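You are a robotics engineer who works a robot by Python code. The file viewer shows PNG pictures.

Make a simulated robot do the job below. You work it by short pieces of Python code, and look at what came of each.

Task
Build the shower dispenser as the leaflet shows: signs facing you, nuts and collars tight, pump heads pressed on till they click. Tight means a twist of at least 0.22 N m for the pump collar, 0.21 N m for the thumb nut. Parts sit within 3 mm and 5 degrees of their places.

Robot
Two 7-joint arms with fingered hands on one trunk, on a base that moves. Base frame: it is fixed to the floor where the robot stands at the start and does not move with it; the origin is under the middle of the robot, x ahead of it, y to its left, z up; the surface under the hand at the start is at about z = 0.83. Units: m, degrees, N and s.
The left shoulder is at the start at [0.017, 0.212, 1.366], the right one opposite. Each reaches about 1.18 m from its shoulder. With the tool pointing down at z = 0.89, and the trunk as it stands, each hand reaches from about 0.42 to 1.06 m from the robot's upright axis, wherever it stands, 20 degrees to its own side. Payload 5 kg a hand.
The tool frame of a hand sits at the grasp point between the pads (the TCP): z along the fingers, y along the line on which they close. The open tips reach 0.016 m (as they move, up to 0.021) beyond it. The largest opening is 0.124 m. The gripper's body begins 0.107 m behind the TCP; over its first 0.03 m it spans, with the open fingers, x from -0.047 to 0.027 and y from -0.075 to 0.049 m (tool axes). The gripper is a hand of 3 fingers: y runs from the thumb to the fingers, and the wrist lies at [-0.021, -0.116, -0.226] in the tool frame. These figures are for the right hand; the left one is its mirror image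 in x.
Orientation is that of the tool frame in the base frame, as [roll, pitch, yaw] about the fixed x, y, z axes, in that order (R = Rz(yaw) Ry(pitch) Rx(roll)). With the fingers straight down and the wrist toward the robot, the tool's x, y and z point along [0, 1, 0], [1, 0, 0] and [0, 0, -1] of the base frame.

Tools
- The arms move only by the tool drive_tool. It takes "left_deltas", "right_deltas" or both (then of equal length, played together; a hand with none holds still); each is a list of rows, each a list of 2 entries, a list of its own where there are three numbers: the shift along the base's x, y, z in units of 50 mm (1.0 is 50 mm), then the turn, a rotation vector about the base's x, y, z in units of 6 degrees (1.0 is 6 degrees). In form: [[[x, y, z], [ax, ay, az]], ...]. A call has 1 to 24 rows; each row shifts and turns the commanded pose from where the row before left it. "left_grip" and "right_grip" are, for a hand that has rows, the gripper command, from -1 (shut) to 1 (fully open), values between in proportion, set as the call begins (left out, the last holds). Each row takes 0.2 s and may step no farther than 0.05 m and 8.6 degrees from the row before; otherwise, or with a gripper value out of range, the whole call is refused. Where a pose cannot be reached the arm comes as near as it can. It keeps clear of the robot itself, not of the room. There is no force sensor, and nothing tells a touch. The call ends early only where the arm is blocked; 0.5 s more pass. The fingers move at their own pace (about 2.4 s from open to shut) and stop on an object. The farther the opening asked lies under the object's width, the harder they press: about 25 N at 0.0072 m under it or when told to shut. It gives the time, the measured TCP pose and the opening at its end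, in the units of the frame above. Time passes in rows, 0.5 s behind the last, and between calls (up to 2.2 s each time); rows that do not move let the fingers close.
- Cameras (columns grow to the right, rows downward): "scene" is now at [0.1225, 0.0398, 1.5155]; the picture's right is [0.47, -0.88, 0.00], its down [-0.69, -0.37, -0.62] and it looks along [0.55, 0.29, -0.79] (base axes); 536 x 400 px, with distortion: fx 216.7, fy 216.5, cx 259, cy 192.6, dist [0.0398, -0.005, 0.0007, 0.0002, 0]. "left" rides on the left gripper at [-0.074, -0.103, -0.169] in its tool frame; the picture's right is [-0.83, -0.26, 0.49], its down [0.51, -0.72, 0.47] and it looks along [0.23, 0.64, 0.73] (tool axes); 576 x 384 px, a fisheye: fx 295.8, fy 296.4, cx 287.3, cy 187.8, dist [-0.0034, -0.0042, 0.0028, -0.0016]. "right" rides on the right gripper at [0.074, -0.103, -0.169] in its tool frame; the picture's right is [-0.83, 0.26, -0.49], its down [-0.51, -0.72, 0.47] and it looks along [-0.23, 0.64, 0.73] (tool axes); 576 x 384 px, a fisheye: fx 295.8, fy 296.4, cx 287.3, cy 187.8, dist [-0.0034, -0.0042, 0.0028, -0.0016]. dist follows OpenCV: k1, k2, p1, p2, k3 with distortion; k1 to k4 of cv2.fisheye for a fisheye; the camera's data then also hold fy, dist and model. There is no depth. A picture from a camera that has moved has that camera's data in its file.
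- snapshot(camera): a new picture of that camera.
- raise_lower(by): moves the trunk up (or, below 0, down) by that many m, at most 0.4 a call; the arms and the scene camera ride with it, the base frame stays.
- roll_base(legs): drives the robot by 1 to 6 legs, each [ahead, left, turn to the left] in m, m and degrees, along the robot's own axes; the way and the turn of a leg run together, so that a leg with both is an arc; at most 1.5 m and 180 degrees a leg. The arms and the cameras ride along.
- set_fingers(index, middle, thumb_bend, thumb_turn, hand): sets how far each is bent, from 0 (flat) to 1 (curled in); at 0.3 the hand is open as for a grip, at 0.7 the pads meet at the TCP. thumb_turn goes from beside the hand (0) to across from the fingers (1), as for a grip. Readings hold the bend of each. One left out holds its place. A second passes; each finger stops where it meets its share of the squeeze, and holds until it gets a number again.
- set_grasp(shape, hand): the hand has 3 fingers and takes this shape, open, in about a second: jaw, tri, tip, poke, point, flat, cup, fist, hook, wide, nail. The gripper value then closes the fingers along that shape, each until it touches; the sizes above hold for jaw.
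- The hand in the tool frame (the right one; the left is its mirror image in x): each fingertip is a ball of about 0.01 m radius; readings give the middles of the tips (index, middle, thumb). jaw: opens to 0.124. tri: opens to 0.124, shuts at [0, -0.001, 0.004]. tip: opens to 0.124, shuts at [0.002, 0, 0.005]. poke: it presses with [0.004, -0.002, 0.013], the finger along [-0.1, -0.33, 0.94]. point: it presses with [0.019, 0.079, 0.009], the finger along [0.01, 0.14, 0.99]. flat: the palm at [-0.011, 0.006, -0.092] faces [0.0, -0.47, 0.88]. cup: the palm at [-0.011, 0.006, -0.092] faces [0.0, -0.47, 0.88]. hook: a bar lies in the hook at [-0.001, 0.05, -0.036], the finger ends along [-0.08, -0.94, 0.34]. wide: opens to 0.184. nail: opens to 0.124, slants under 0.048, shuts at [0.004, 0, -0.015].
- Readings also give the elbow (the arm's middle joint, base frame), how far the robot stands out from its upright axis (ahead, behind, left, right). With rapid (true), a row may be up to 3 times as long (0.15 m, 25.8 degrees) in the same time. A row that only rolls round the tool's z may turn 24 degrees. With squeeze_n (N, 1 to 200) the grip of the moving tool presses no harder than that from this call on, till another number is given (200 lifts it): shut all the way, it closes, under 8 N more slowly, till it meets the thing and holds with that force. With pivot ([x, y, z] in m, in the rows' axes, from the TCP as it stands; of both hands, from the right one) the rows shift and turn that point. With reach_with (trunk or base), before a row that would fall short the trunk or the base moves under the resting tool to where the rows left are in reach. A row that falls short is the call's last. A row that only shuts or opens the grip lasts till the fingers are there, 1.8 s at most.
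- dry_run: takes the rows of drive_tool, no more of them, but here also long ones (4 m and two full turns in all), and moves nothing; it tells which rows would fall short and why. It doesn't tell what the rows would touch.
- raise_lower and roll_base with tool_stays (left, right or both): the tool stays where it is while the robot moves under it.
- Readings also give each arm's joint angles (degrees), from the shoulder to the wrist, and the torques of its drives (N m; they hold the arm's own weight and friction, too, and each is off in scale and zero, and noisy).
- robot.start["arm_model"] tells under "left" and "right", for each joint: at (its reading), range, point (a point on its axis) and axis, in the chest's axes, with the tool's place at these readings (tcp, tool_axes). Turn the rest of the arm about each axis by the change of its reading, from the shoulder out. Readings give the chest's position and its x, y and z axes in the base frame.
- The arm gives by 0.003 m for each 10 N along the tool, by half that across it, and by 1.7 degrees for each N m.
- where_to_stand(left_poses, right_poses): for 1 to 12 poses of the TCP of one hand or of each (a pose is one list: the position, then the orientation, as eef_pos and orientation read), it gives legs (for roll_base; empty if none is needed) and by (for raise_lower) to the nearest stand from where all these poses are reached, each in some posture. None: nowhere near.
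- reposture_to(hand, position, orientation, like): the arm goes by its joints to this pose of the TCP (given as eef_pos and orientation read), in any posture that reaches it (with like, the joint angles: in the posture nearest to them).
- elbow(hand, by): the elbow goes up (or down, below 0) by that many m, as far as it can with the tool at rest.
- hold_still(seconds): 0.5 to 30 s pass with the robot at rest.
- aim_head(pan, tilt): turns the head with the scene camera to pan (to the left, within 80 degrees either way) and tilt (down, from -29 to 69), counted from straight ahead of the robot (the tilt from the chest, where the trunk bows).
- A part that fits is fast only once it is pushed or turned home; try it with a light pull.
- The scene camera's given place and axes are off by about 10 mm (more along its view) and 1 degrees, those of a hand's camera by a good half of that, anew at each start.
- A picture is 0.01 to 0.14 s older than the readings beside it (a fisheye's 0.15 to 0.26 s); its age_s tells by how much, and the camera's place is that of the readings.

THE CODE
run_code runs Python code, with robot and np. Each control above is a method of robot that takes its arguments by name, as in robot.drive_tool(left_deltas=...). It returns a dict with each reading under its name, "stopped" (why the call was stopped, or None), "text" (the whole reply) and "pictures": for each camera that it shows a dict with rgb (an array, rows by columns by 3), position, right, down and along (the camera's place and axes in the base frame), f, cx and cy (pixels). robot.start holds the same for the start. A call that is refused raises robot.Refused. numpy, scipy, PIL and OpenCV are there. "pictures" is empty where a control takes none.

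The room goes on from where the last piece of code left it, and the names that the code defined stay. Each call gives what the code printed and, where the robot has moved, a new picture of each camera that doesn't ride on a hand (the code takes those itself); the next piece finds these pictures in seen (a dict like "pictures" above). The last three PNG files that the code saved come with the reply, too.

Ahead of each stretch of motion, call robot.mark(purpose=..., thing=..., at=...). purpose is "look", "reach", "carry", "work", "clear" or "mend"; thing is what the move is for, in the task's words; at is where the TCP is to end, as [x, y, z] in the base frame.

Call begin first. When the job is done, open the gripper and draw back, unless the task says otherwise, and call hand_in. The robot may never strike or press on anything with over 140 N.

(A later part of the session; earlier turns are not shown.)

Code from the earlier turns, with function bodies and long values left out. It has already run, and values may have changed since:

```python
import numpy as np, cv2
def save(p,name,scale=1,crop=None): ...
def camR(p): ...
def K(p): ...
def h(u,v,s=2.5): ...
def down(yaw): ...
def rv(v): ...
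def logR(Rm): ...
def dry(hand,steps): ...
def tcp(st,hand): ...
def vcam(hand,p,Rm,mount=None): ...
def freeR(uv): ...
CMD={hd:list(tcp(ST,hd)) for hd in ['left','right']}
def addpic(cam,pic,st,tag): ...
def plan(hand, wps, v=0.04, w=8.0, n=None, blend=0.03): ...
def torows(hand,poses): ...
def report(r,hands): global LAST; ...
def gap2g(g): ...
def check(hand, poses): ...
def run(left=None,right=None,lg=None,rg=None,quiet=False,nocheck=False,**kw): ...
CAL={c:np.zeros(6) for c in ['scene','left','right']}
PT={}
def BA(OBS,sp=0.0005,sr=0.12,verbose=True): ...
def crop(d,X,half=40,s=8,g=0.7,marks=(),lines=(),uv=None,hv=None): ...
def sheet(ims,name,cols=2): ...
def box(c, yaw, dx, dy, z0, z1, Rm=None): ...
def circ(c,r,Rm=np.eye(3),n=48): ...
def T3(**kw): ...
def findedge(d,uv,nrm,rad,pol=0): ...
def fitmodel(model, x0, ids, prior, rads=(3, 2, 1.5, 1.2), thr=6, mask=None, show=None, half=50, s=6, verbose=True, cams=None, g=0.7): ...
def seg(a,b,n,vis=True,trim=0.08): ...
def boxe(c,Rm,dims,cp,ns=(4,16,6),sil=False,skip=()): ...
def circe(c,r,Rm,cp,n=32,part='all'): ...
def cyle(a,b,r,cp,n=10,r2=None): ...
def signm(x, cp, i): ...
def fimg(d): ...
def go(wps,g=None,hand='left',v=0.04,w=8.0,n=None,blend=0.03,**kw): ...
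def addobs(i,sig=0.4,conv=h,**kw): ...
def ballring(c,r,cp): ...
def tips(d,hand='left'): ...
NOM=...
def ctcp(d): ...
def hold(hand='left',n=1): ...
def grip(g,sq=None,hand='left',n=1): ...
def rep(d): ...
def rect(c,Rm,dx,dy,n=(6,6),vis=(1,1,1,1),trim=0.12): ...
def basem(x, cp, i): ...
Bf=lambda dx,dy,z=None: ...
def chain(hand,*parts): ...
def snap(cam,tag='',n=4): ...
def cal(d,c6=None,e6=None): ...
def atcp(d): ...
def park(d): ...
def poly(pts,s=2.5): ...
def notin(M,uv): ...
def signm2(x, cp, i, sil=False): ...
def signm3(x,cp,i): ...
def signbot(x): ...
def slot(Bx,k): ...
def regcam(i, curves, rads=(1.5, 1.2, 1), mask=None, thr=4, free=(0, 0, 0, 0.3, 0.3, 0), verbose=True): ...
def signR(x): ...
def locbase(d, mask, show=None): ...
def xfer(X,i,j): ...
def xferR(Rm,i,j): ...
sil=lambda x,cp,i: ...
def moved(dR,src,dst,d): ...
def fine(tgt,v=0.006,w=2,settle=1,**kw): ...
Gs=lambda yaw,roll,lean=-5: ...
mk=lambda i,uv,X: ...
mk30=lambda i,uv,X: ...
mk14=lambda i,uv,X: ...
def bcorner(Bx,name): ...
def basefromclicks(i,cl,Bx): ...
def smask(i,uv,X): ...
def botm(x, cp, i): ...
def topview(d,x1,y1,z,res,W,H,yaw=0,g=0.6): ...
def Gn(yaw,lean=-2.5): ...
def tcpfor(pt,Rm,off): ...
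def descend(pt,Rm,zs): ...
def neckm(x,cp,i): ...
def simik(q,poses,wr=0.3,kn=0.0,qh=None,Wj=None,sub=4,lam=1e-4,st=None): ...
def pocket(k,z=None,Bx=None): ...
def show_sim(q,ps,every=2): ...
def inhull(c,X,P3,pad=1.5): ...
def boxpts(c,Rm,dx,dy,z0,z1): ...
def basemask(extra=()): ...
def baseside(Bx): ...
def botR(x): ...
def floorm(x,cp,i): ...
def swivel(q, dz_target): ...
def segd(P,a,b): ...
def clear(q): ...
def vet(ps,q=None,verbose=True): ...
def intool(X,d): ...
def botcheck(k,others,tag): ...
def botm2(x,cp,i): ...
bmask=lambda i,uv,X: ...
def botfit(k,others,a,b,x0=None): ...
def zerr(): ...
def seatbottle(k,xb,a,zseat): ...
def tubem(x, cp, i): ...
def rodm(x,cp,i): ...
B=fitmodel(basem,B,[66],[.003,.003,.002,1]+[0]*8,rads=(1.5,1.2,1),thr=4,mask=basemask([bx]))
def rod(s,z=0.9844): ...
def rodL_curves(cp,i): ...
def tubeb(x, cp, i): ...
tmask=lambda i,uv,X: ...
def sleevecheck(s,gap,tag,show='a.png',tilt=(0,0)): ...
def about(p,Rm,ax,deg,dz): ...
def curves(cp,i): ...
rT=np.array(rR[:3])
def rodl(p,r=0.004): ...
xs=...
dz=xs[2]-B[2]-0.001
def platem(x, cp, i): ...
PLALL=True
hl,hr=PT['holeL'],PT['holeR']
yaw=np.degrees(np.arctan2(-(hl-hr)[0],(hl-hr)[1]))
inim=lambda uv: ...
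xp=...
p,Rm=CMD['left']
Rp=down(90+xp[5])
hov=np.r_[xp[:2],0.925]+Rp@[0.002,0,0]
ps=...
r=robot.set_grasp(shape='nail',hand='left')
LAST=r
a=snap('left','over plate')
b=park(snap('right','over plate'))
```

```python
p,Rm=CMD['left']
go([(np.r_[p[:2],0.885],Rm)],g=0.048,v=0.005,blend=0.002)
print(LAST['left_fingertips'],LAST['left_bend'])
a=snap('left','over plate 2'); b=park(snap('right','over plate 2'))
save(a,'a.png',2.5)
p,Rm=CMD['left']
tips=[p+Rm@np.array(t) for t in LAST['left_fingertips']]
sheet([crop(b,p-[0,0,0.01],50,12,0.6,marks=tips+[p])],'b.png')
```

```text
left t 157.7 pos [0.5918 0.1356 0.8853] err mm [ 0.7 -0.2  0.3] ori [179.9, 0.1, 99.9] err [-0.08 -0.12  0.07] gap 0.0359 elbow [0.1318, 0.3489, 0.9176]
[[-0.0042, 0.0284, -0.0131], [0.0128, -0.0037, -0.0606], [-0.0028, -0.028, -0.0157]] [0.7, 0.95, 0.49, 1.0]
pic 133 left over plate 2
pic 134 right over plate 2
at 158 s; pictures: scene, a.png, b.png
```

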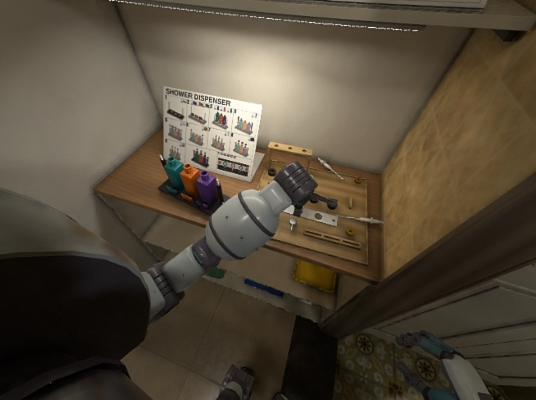

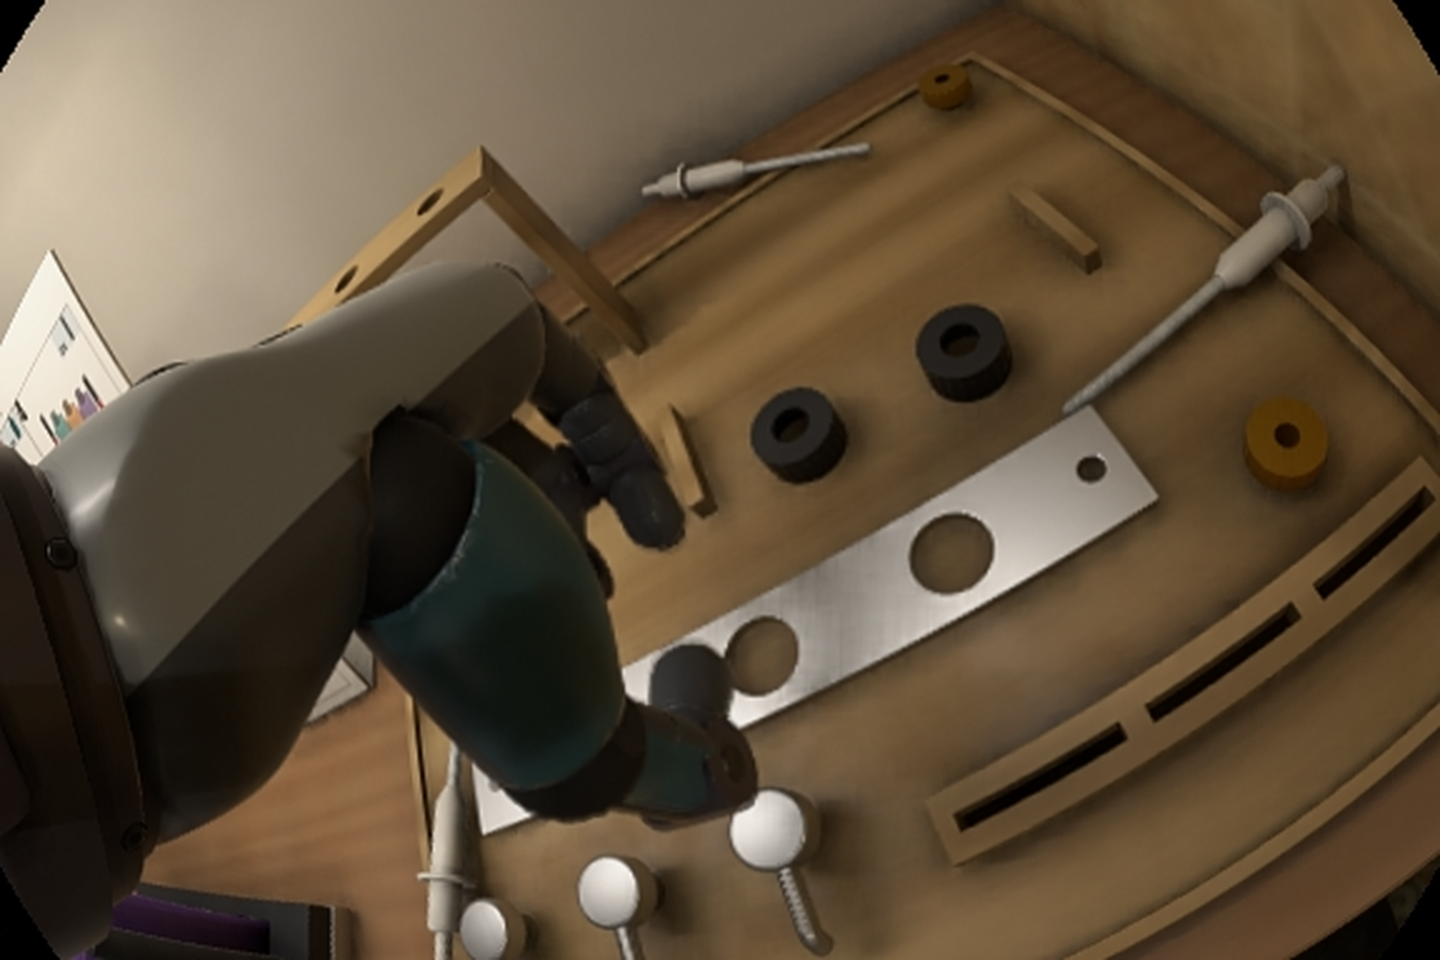

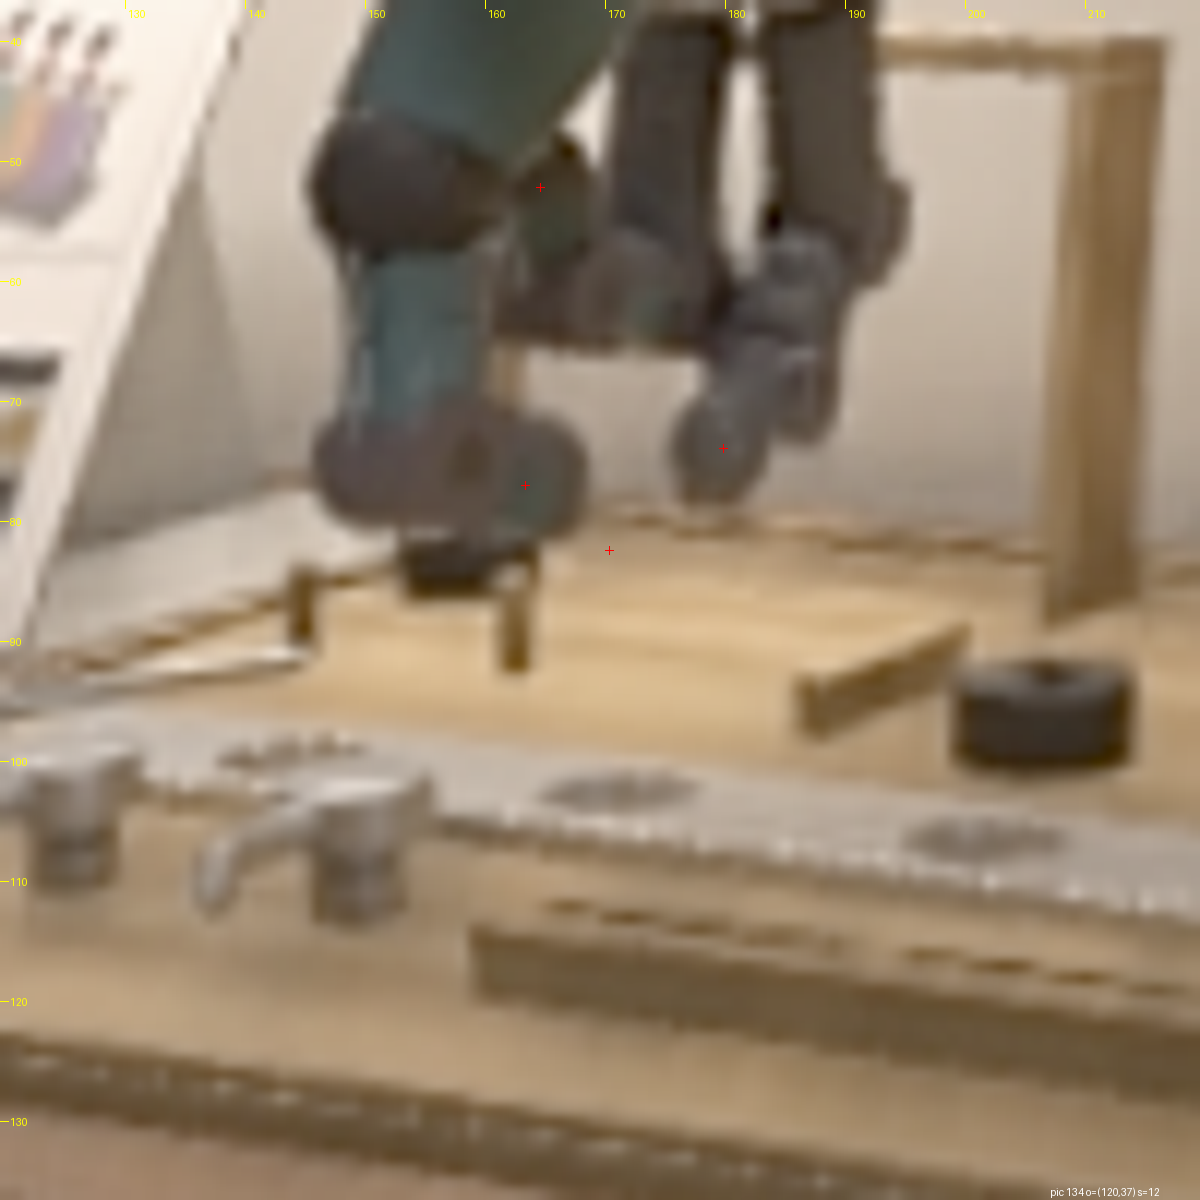

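```python
X=T3(p133=h(733,765),p134=(120+470/12-.5,37+458/12-.5)); print('IP disc',intool(X,a))
X=T3(p133=h(690,675),p134=(120+545/12-.5,37+480/12-.5)); print('thumb tip',intool(X,a))
X=T3(p133=h(655,520),p134=(120+715/12-.5,37+455/12-.5)); print('index tip',intool(X,a))
def headm(x,cp,i): return [circe(x[:3],x[3],np.eye(3),cp,28,'far')]
xp=fitmodel(platem,xp,[131,133],[.002,.002,.001,0,0,1,.003,.006,.001,.001,.001,.001],rads=(2,1.2),mask=lambda i,uv,X:inim(uv)&(X[:,1]<0.12))
hd3=fitmodel(headm,np.r_[PT['head3'],0.012],[103,129,131],[.002,.002,.002,.001],rads=(2,1.2),show='a.png',half=30,s=10)
Rz=rv([0,0,xp[5]]); print(Rz.T@(hd3[:3]-xp[:3]), intool(xp[:3],a), intool(hd3[:3],a))
```

```text
[0.538  0.1148 0.9101] [[0.8, -1.0], [-0.4, -0.0]]
IP disc [-0.012  -0.0562 -0.0243]
[0.5667 0.1281 0.9013] [[1.0, -1.3], [-0.6, -0.0]]
thumb tip [-0.0038 -0.0256 -0.0154]
[0.6196 0.1383 0.897 ] [[-0.1, 0.2], [0.1, -0.0]]
index tip [-0.0028  0.0282 -0.0111]
fit [0.5885 0.1321 0.8476 0.     0.     9.7423 0.0408 0.2705 0.0706 0.0138 0.1226 0.0047] 
 sd [0.0005 0.0005 0.0012 0.     0.     0.0789 0.0002 0.0016 0.0005 0.0001 0.0007 0.0001] n [86, 86] med px 0.15
fit [0.5304 0.1323 0.8601 0.0117] 
 sd [0.0002 0.0002 0.0004 0.0002] n [16, 14, 4] med px 0.16
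[-0.0572  0.0101  0.0125] [-0.0036 -0.0035  0.0383] [ 0.0066 -0.0607  0.0257]
at 158 s; pictures: a.png
```

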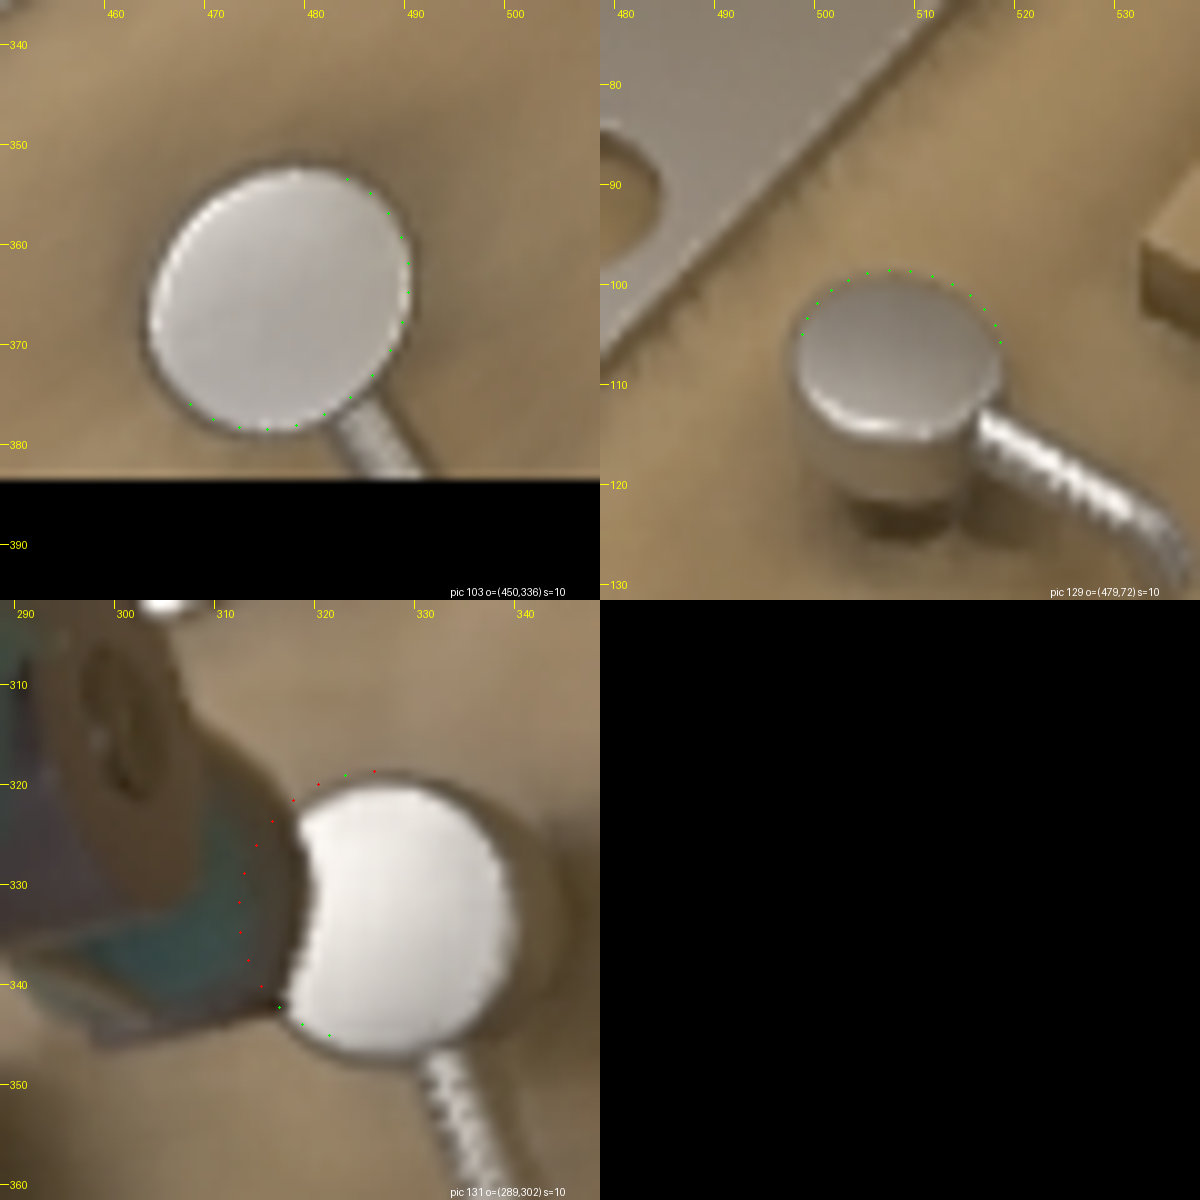

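```python
xp0=np.array([0.5914,0.1338,0.8425,0,0,9.83,0.0415,0.2763,0.072,0.0143,0.1251,0.0047])
xp=fitmodel(platem,xp0,[103,131,133],[.002,.002,.001,0,0,1,.001,.001,0,.001,0,.001],rads=(2,1.2),mask=lambda i,uv,X:inim(uv)&((X[:,1]<0.12)|(i==103)))
xq=fitmodel(platem,xp,[133],[.002,.002,.0005,0,0,1,0,0,0,0,0,0],rads=(2,1.2),mask=lambda i,uv,X:inim(uv)&(X[:,1]<0.12))
print(intool(xq[:3],a))
p,Rm=CMD['left']; e=intool(xq[:3],a)
tg=p+Rm@np.array([e[0]-0.0150,e[1],0]); tg[2]=0.862
robot.mark(purpose='reach',thing='plate',at=list(np.r_[tg[:2],0.834]))
go([(tg+[0,0,0.008],Rm),(tg,Rm)],g=0.062,v=0.007,blend=0.002)
print(LAST['left_fingertips'],LAST['left_bend'])
a=snap('left','over plate 3'); b=park(snap('right','over plate 3'))
p,Rm=CMD['left']
tips=[p+Rm@np.array(t) for t in LAST['left_fingertips']]
sheet([crop(a,p,75,5,0.6),crop(b,p-[0,0,0.0],40,9,0.6,marks=tips+[p])],'b.png')
```

```text
fit [0.5915 0.1337 0.841  0.     0.     9.7573 0.0418 0.2777 0.072  0.0142 0.1251 0.0048] 
 sd [0.0001 0.0001 0.0002 0.     0.     0.0317 0.0001 0.0004 0.     0.0001 0.     0.0001] n [191, 84, 81] med px 0.2
fit [0.5913 0.1343 0.8414 0.     0.     9.7207 0.0418 0.2777 0.072  0.0142 0.1251 0.0048] 
 sd [0.0003 0.0001 0.0005 0.     0.     0.1061 0.     0.     0.     0.     0.     0.    ] n [81] med px 0.11
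[-0.0019 -0.0004  0.0444]
left t 159.3 pos [0.5938 0.1187 0.8638] err mm [ 0.2 -0.3  1.8] ori [179.9, 0.1, 99.9] err [-0.08 -0.12  0.07] gap 0.0614 elbow [0.1273, 0.3319, 0.9185]
[[-0.0013, 0.041, -0.0027], [0.0136, -0.0045, -0.0573], [-0.0013, -0.0423, -0.0051]] [0.53, 0.93, 0.45, 1.0]
pic 135 left over plate 3
pic 136 right over plate 3
at 159 s; pictures: scene, b.png
```

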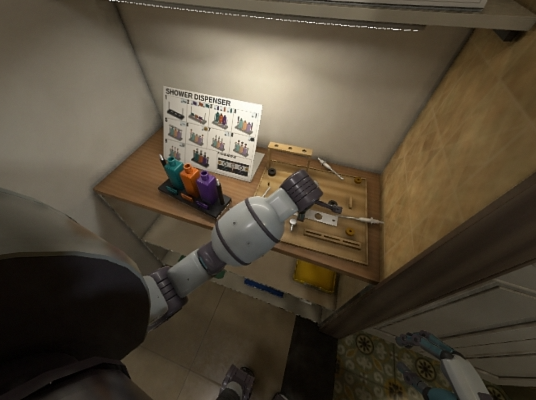

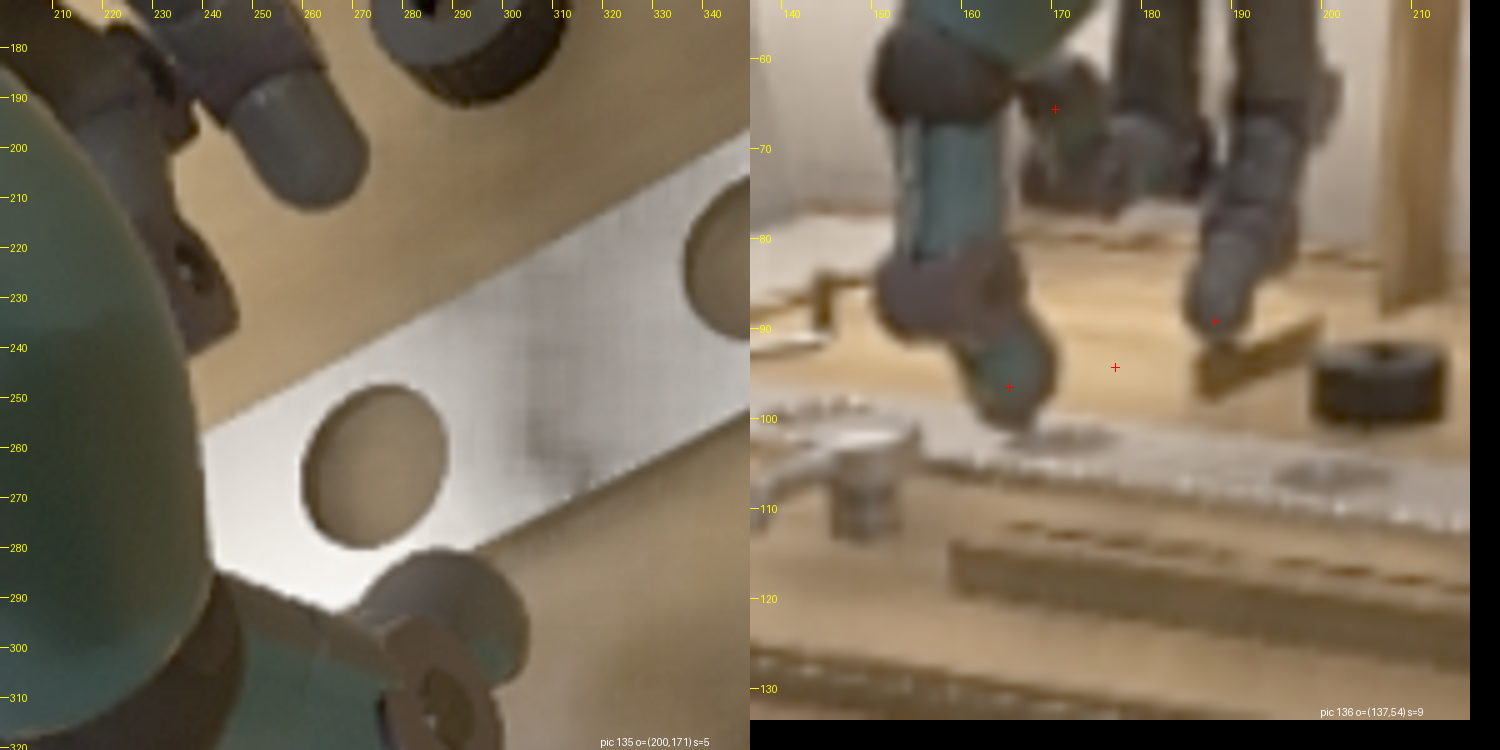

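```python
p,Rm=CMD['left']
go([(np.r_[p[:2],0.850],Rm)],g=0.054,v=0.004,blend=0.001)
print(LAST['left_fingertips'],LAST['left_bend'])
a=snap('left','over plate 4'); b=park(snap('right','over plate 4'))
p,Rm=CMD['left']
tips=[p+Rm@np.array(t) for t in LAST['left_fingertips']]
xq=fitmodel(platem,xp,[a['id']],[.002,.002,.0005,0,0,1,0,0,0,0,0,0],rads=(2,1.2),mask=lambda i,uv,X:inim(uv)&(X[:,1]<0.11))
print(intool(xq[:3],a),intool(hd3[:3],a))
sheet([crop(a,p+[-0.02,0,0],85,5,0.6,marks=[hd3[:3]]),crop(b,p-[0,0,0.0],40,9,0.6,marks=tips+[p])],'b.png')
```

```text
left t 160.5 pos [0.5946 0.1179 0.8508] err mm [ 1.  -1.1  0.8] ori [179.9, 0.1, 99.9] err [-0.08 -0.12  0.07] gap 0.0543 elbow [0.1213, 0.336, 0.9165]
[[-0.0021, 0.0355, -0.0095], [0.0136, -0.0045, -0.0573], [-0.0006, -0.0373, -0.0116]] [0.59, 0.93, 0.43, 1.0]
pic 137 left over plate 4
pic 138 right over plate 4
fit [0.5914 0.1335 0.8422 0.     0.     9.8386 0.0418 0.2777 0.072  0.0142 0.1251 0.0048] 
 sd [0.0003 0.0001 0.0004 0.     0.     0.1022 0.     0.     0.     0.     0.     0.    ] n [79] med px 0.12
[ 0.0157 -0.0003  0.0084] [ 0.025  -0.0606 -0.0096]
at 160 s; pictures: scene, b.png
```

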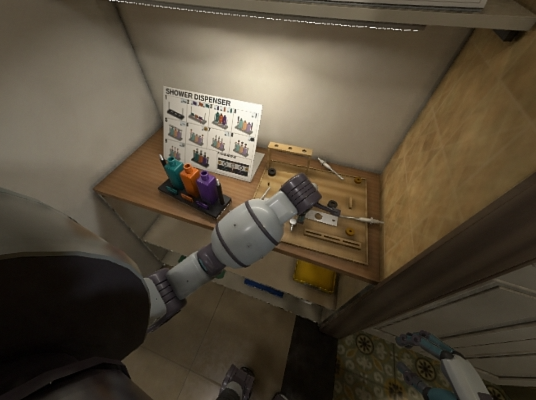

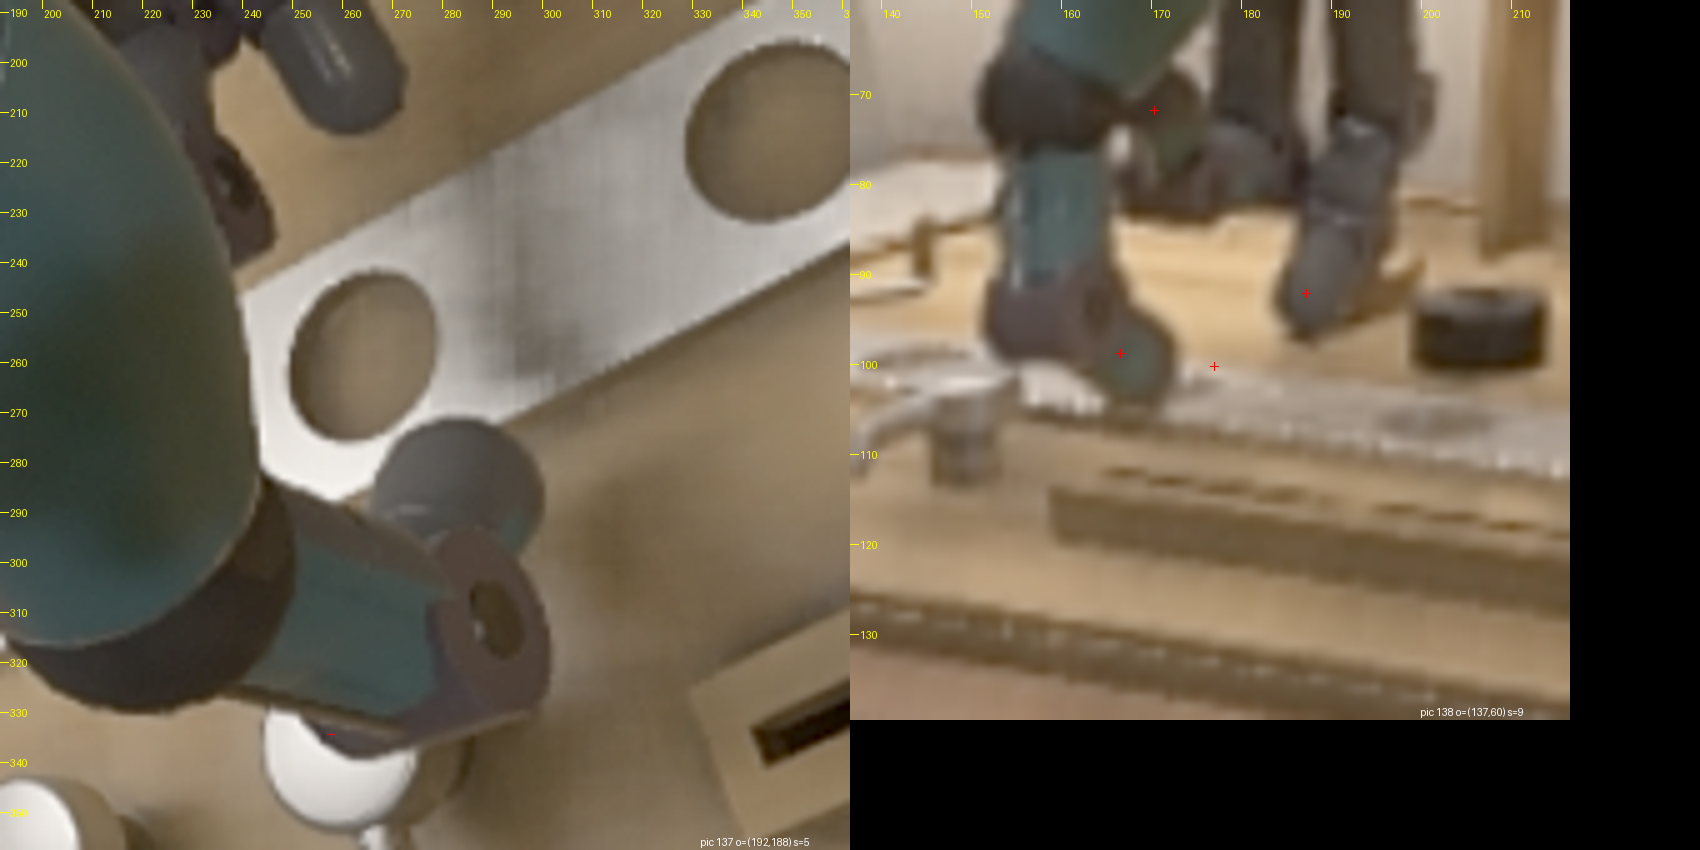

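```python
X=T3(p137=(192+492/5-.5,188+620/5-.5),p138=(137+(1098-850)/9-.5,60+307/9-.5)); ip=intool(X,a); print(ip)
c=cal(a); t,M=NOM['left']; Ra=camR(c)@rv(CAL['left'][3:]).T@M.T
def ring(c0,r,Rm=Ra): 
    t=np.linspace(0,2*np.pi,30); return [c0+Rm@np.array([0,r*np.cos(u),r*np.sin(u)]) for u in t]
L=[ring(X,0.0095),ring(X+Ra@[0.024,0,0],0.0095),[hd3[:3]+0.0117*np.array([np.cos(u),np.sin(u),0]) for u in np.linspace(0,6.3,30)]]
sheet([crop(a,X+Ra@[0.012,0,0],45,9,0.6,lines=L),crop(b,X+Ra@[0.012,0,0],20,20,0.6,lines=L)],'b.png')
```

```text
[0.537  0.0984 0.8772] [[-0.2, 0.3], [0.1, 0.0]]
[-0.0095 -0.0599 -0.0267]
at 160 s; pictures: b.png
```

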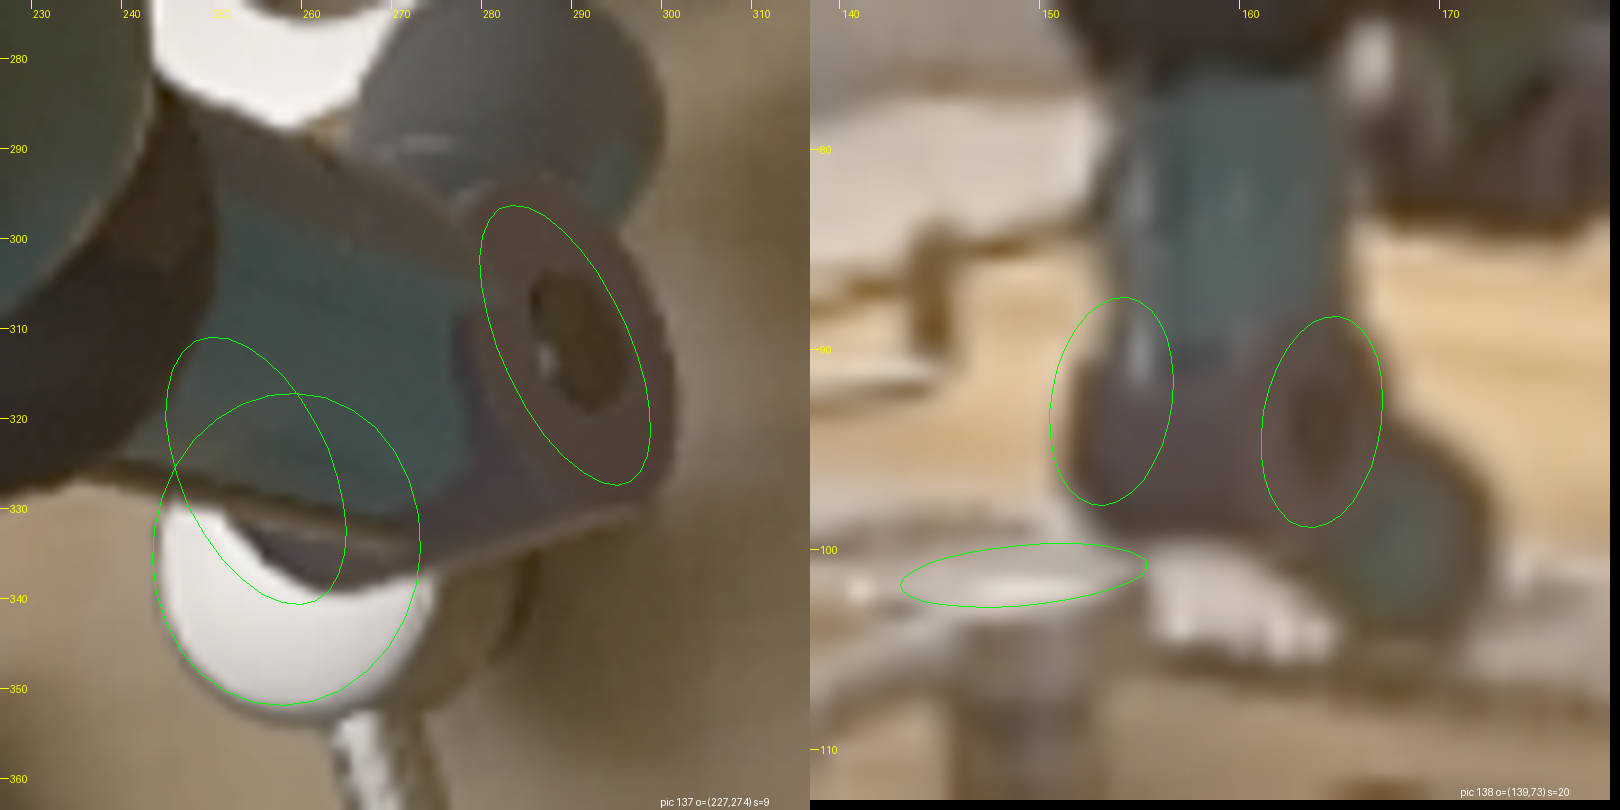

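```python
p,Rm=CMD['left']; q=p+Rm@[-0.0015,0.0003,0]
go([(np.r_[q[:2],0.846],Rm),(np.r_[q[:2],0.8355],Rm)],v=0.005,blend=0.001)
print(LAST['left_fingertips'])
a=snap('left','nails down'); b=park(snap('right','nails down'))
p,Rm=CMD['left']
sheet([crop(a,p+[-0.02,0,0],85,5,0.6,marks=[hd3[:3]]),crop(b,p-[0,0,0.0],35,12,0.6)],'b.png')
```

```text
left t 161.7 pos [0.5959 0.1163 0.8392] err mm [ 1.8 -1.3  3.7] ori [179.6, 0.1, 100.0] err [-0.03 -0.41  0.17] gap 0.0537 elbow [0.1181, 0.336, 0.9171]
[[-0.0021, 0.0359, -0.0104], [0.0136, -0.0045, -0.0573], [-0.0024, -0.0377, -0.011]]
pic 139 left nails down
pic 140 right nails down
at 162 s; pictures: scene, b.png
```

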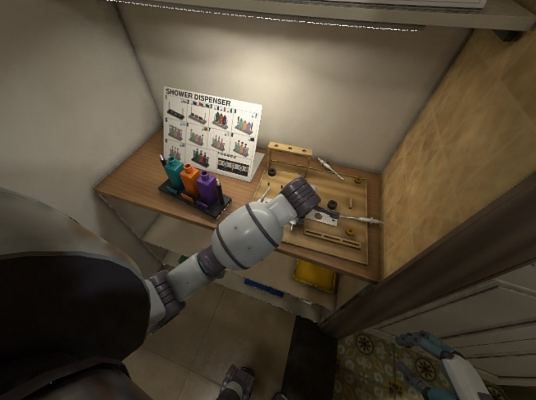

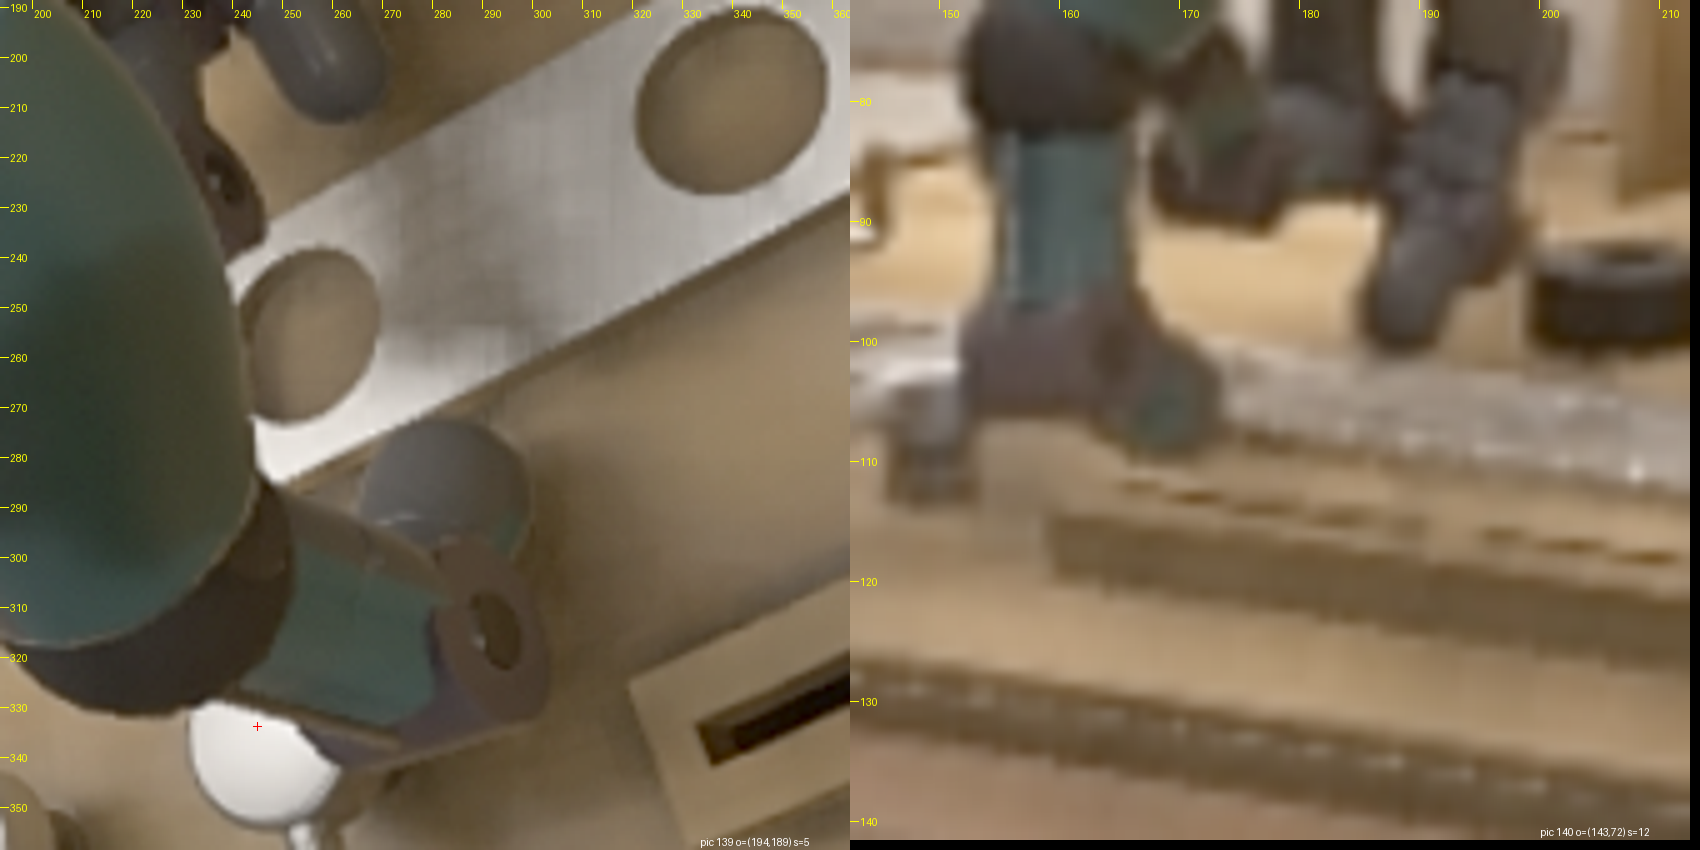

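```python
p,Rm=CMD['left']
ps=[(p+[0,0,-0.0008],Rm),(p+[0,0,-0.0016],Rm),(p+[0,0,-0.002],Rm)]+[(p+[0,0,-0.002],Rm)]*2
run(ps,lg=-1,squeeze_n=7,nocheck=True)
print(LAST['left_fingertips'],LAST['left_bend'])
a=snap('left','plate pinched'); b=park(snap('right','plate pinched'))
p,Rm=CMD['left']
sheet([crop(a,p+[-0.0,0,0],85,5,0.6,marks=[hd3[:3]]),crop(b,p-[0,0,0.0],35,12,0.6)],'b.png')
```

```text
left t 163.4 pos [0.5939 0.118  0.8351] err mm [-0.2  0.4  1.6] ori [179.9, 0.0, 100.0] err [ 0.02 -0.1   0.17] gap 0.0345 elbow [0.1192, 0.3342, 0.915]
[[-0.0042, 0.0276, -0.0141], [0.0132, -0.0056, -0.0618], [-0.0032, -0.0303, -0.0162]] [0.7, 0.96, 0.5, 1.0]
pic 141 left plate pinched
pic 142 right plate pinched
at 163 s; pictures: scene, b.png
```

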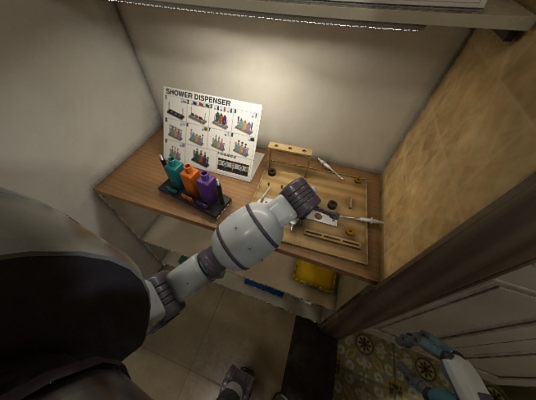

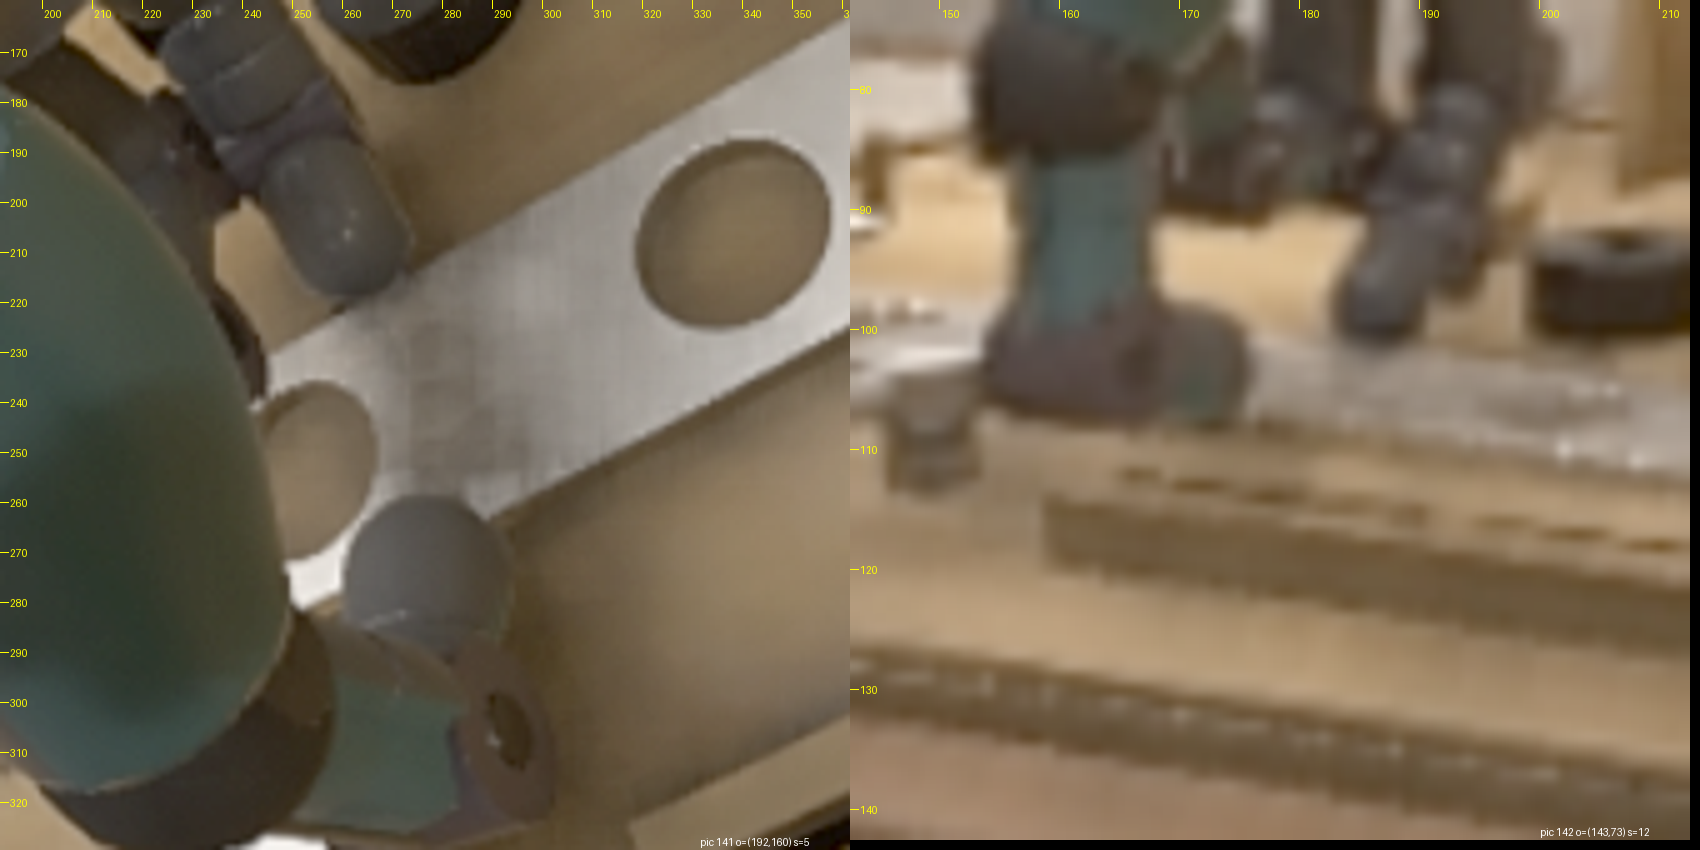

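```python
robot.mark(purpose='carry',thing='plate',at=[0.48,0.50,0.96])
p,Rm=CMD['left']
ps=[(p+[0,0,0.003],Rm),(p+[0,0,0.008],Rm),(p+[0,0,0.013],Rm),(p+[0,0,0.013],Rm)]
run(ps)
print(LAST['left_fingertips'],LAST['left_bend'])
a=snap('left','plate lifted'); b=park(snap('right','plate lifted'))
p,Rm=CMD['left']
save(a,'a.png',2.5)
sheet([crop(b,p-[0,0,0.0],80,9,0.6,hv=35)],'b.png')
```

```text
left t 164.3 pos [0.5933 0.1167 0.8474] err mm [-0.8 -0.9  0.9] ori [179.9, 0.0, 100.0] err [ 0.02 -0.1   0.17] gap 0.0339 elbow [0.1196, 0.3353, 0.914]
[[-0.0035, 0.0256, -0.0145], [0.0132, -0.0032, -0.0711], [-0.0032, -0.0286, -0.0156]] [0.7, 1.0, 0.5, 1.0]
pic 143 left plate lifted
pic 144 right plate lifted
at 164 s; pictures: scene, a.png, b.png
```

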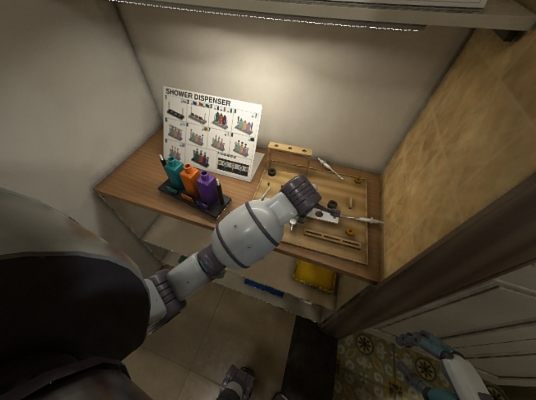

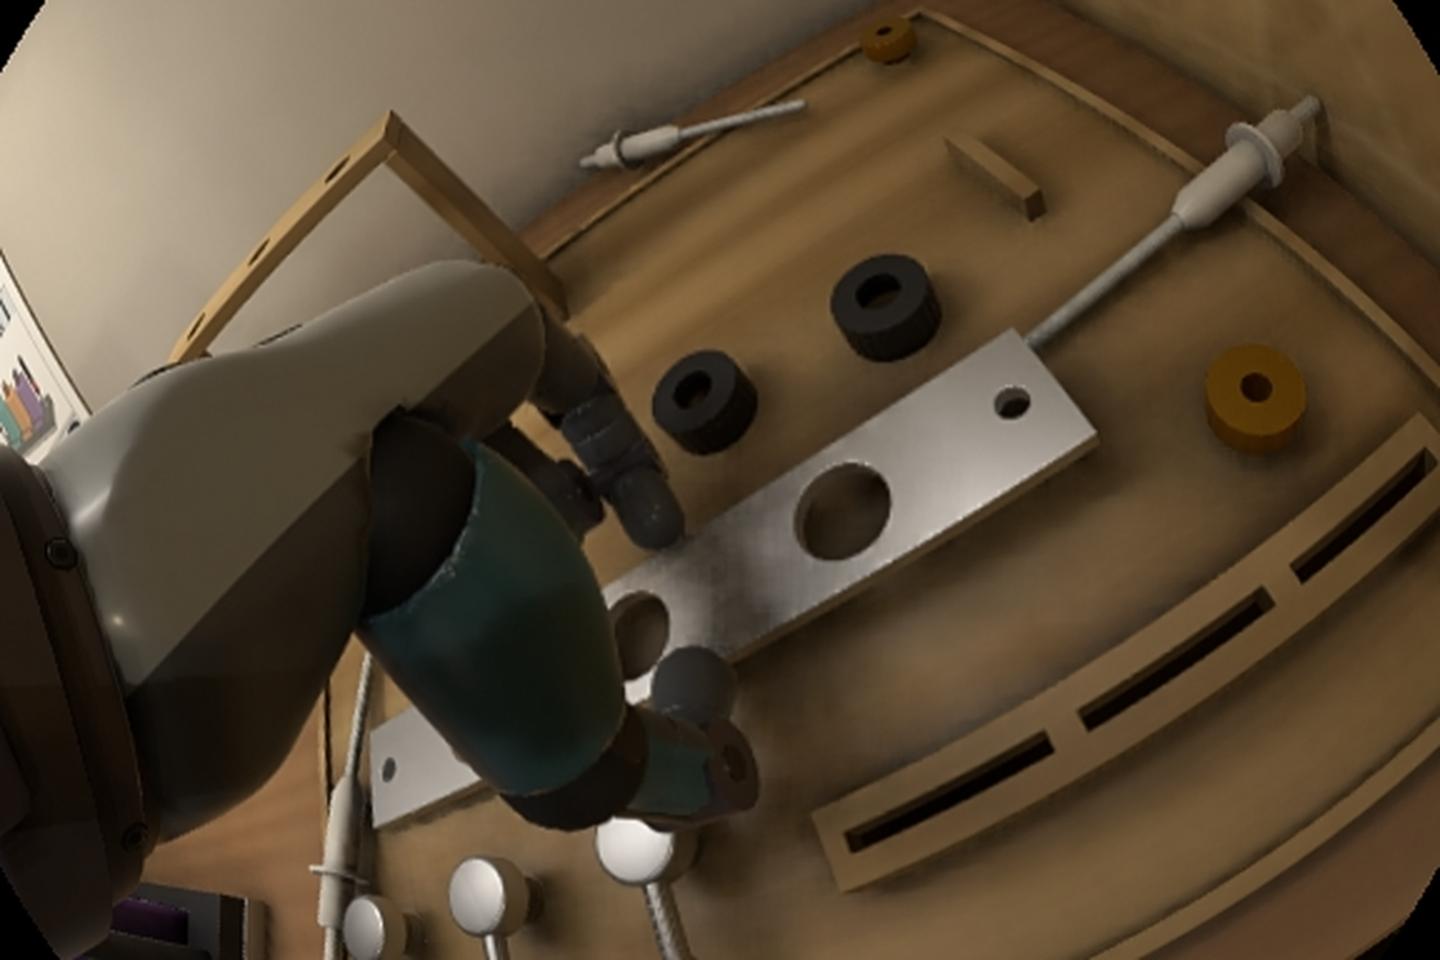

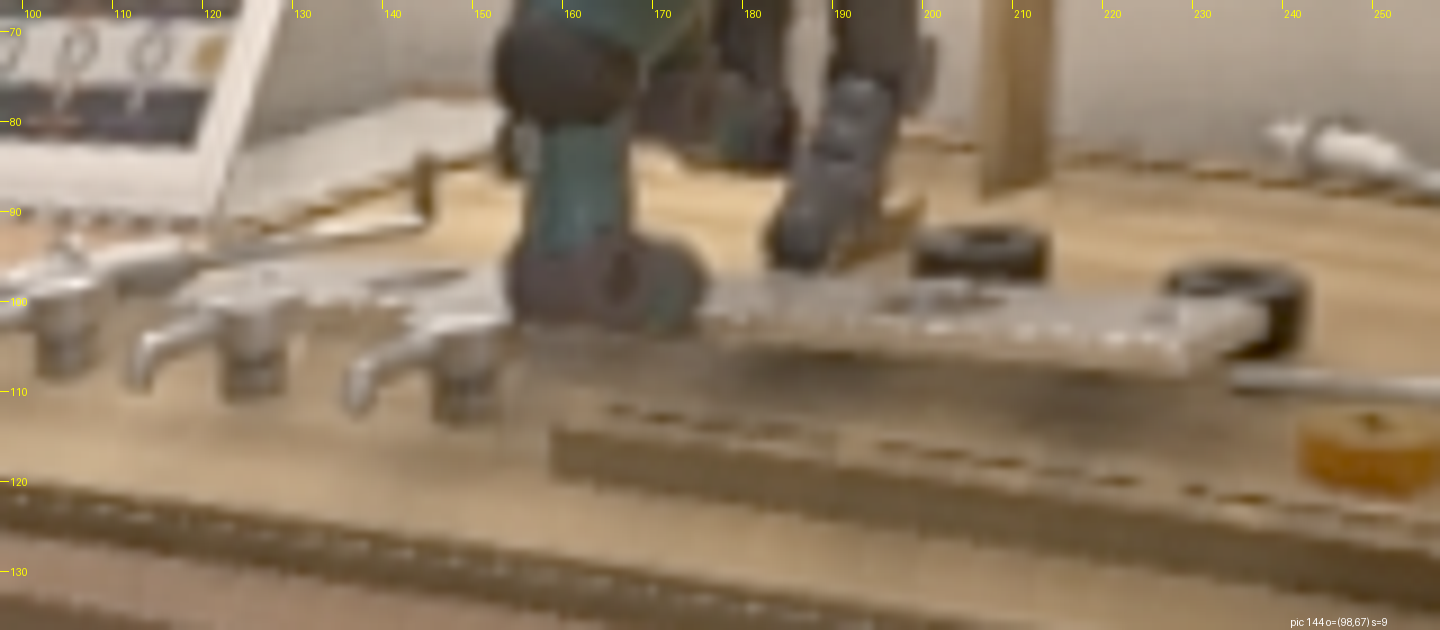

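```python
def pmask(i,uv,X):
    # hand region for nail pinch
    P=[(0,0),(230,90),(280,190),(282,225),(250,238),(262,255),(298,255),(312,335),(200,340),(185,305),(140,260),(0,384)]
    from matplotlib.path import Path
    return inim(uv)&~Path(P).contains_points(uv)
try: import matplotlib
except Exception as e:
    print(e)
    HM4=np.array([(0,0),(230,90),(280,190),(282,225),(250,238),(262,255),(298,255),(312,335),(200,340),(185,305),(140,260),(0,384)],np.float32)
    pmask=lambda i,uv,X:inim(uv)&np.array([cv2.pointPolygonTest(HM4,(float(u),float(v)),False)<0 for u,v in uv])
x0=xp.copy(); x0[2]+=0.010; x0[3]=-3.5
xl=fitmodel(platem,x0,[a['id']],[.002,.002,.004,3,3,1,0,0,0,0,0,0],rads=(5,3,2,1.2),mask=pmask,show='a.png',half=(160,110),s=4)
print('in tool',intool(xl[:3],a))
Rq=rv([xl[3],xl[4],0])@rv([0,0,xl[5]]); print('ends',xl[:3]+Rq@[0,0.138,0],xl[:3]-Rq@[0,0.138,0])
```

```text
No module named 'matplotlib'
fit [ 0.5903  0.1339  0.8527 -3.3207  0.2015  9.7466  0.0418  0.2777  0.072   0.0142  0.1251  0.0048] 
 sd [0.0002 0.0001 0.0002 0.1451 0.2708 0.0853 0.     0.     0.     0.     0.     0.    ] n [114] med px 0.14
in tool [ 0.0171 -0.0005 -0.0056]
ends [0.5669 0.2697 0.8449] [ 0.6137 -0.0018  0.8605]
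at 164 s; pictures: a.png
```

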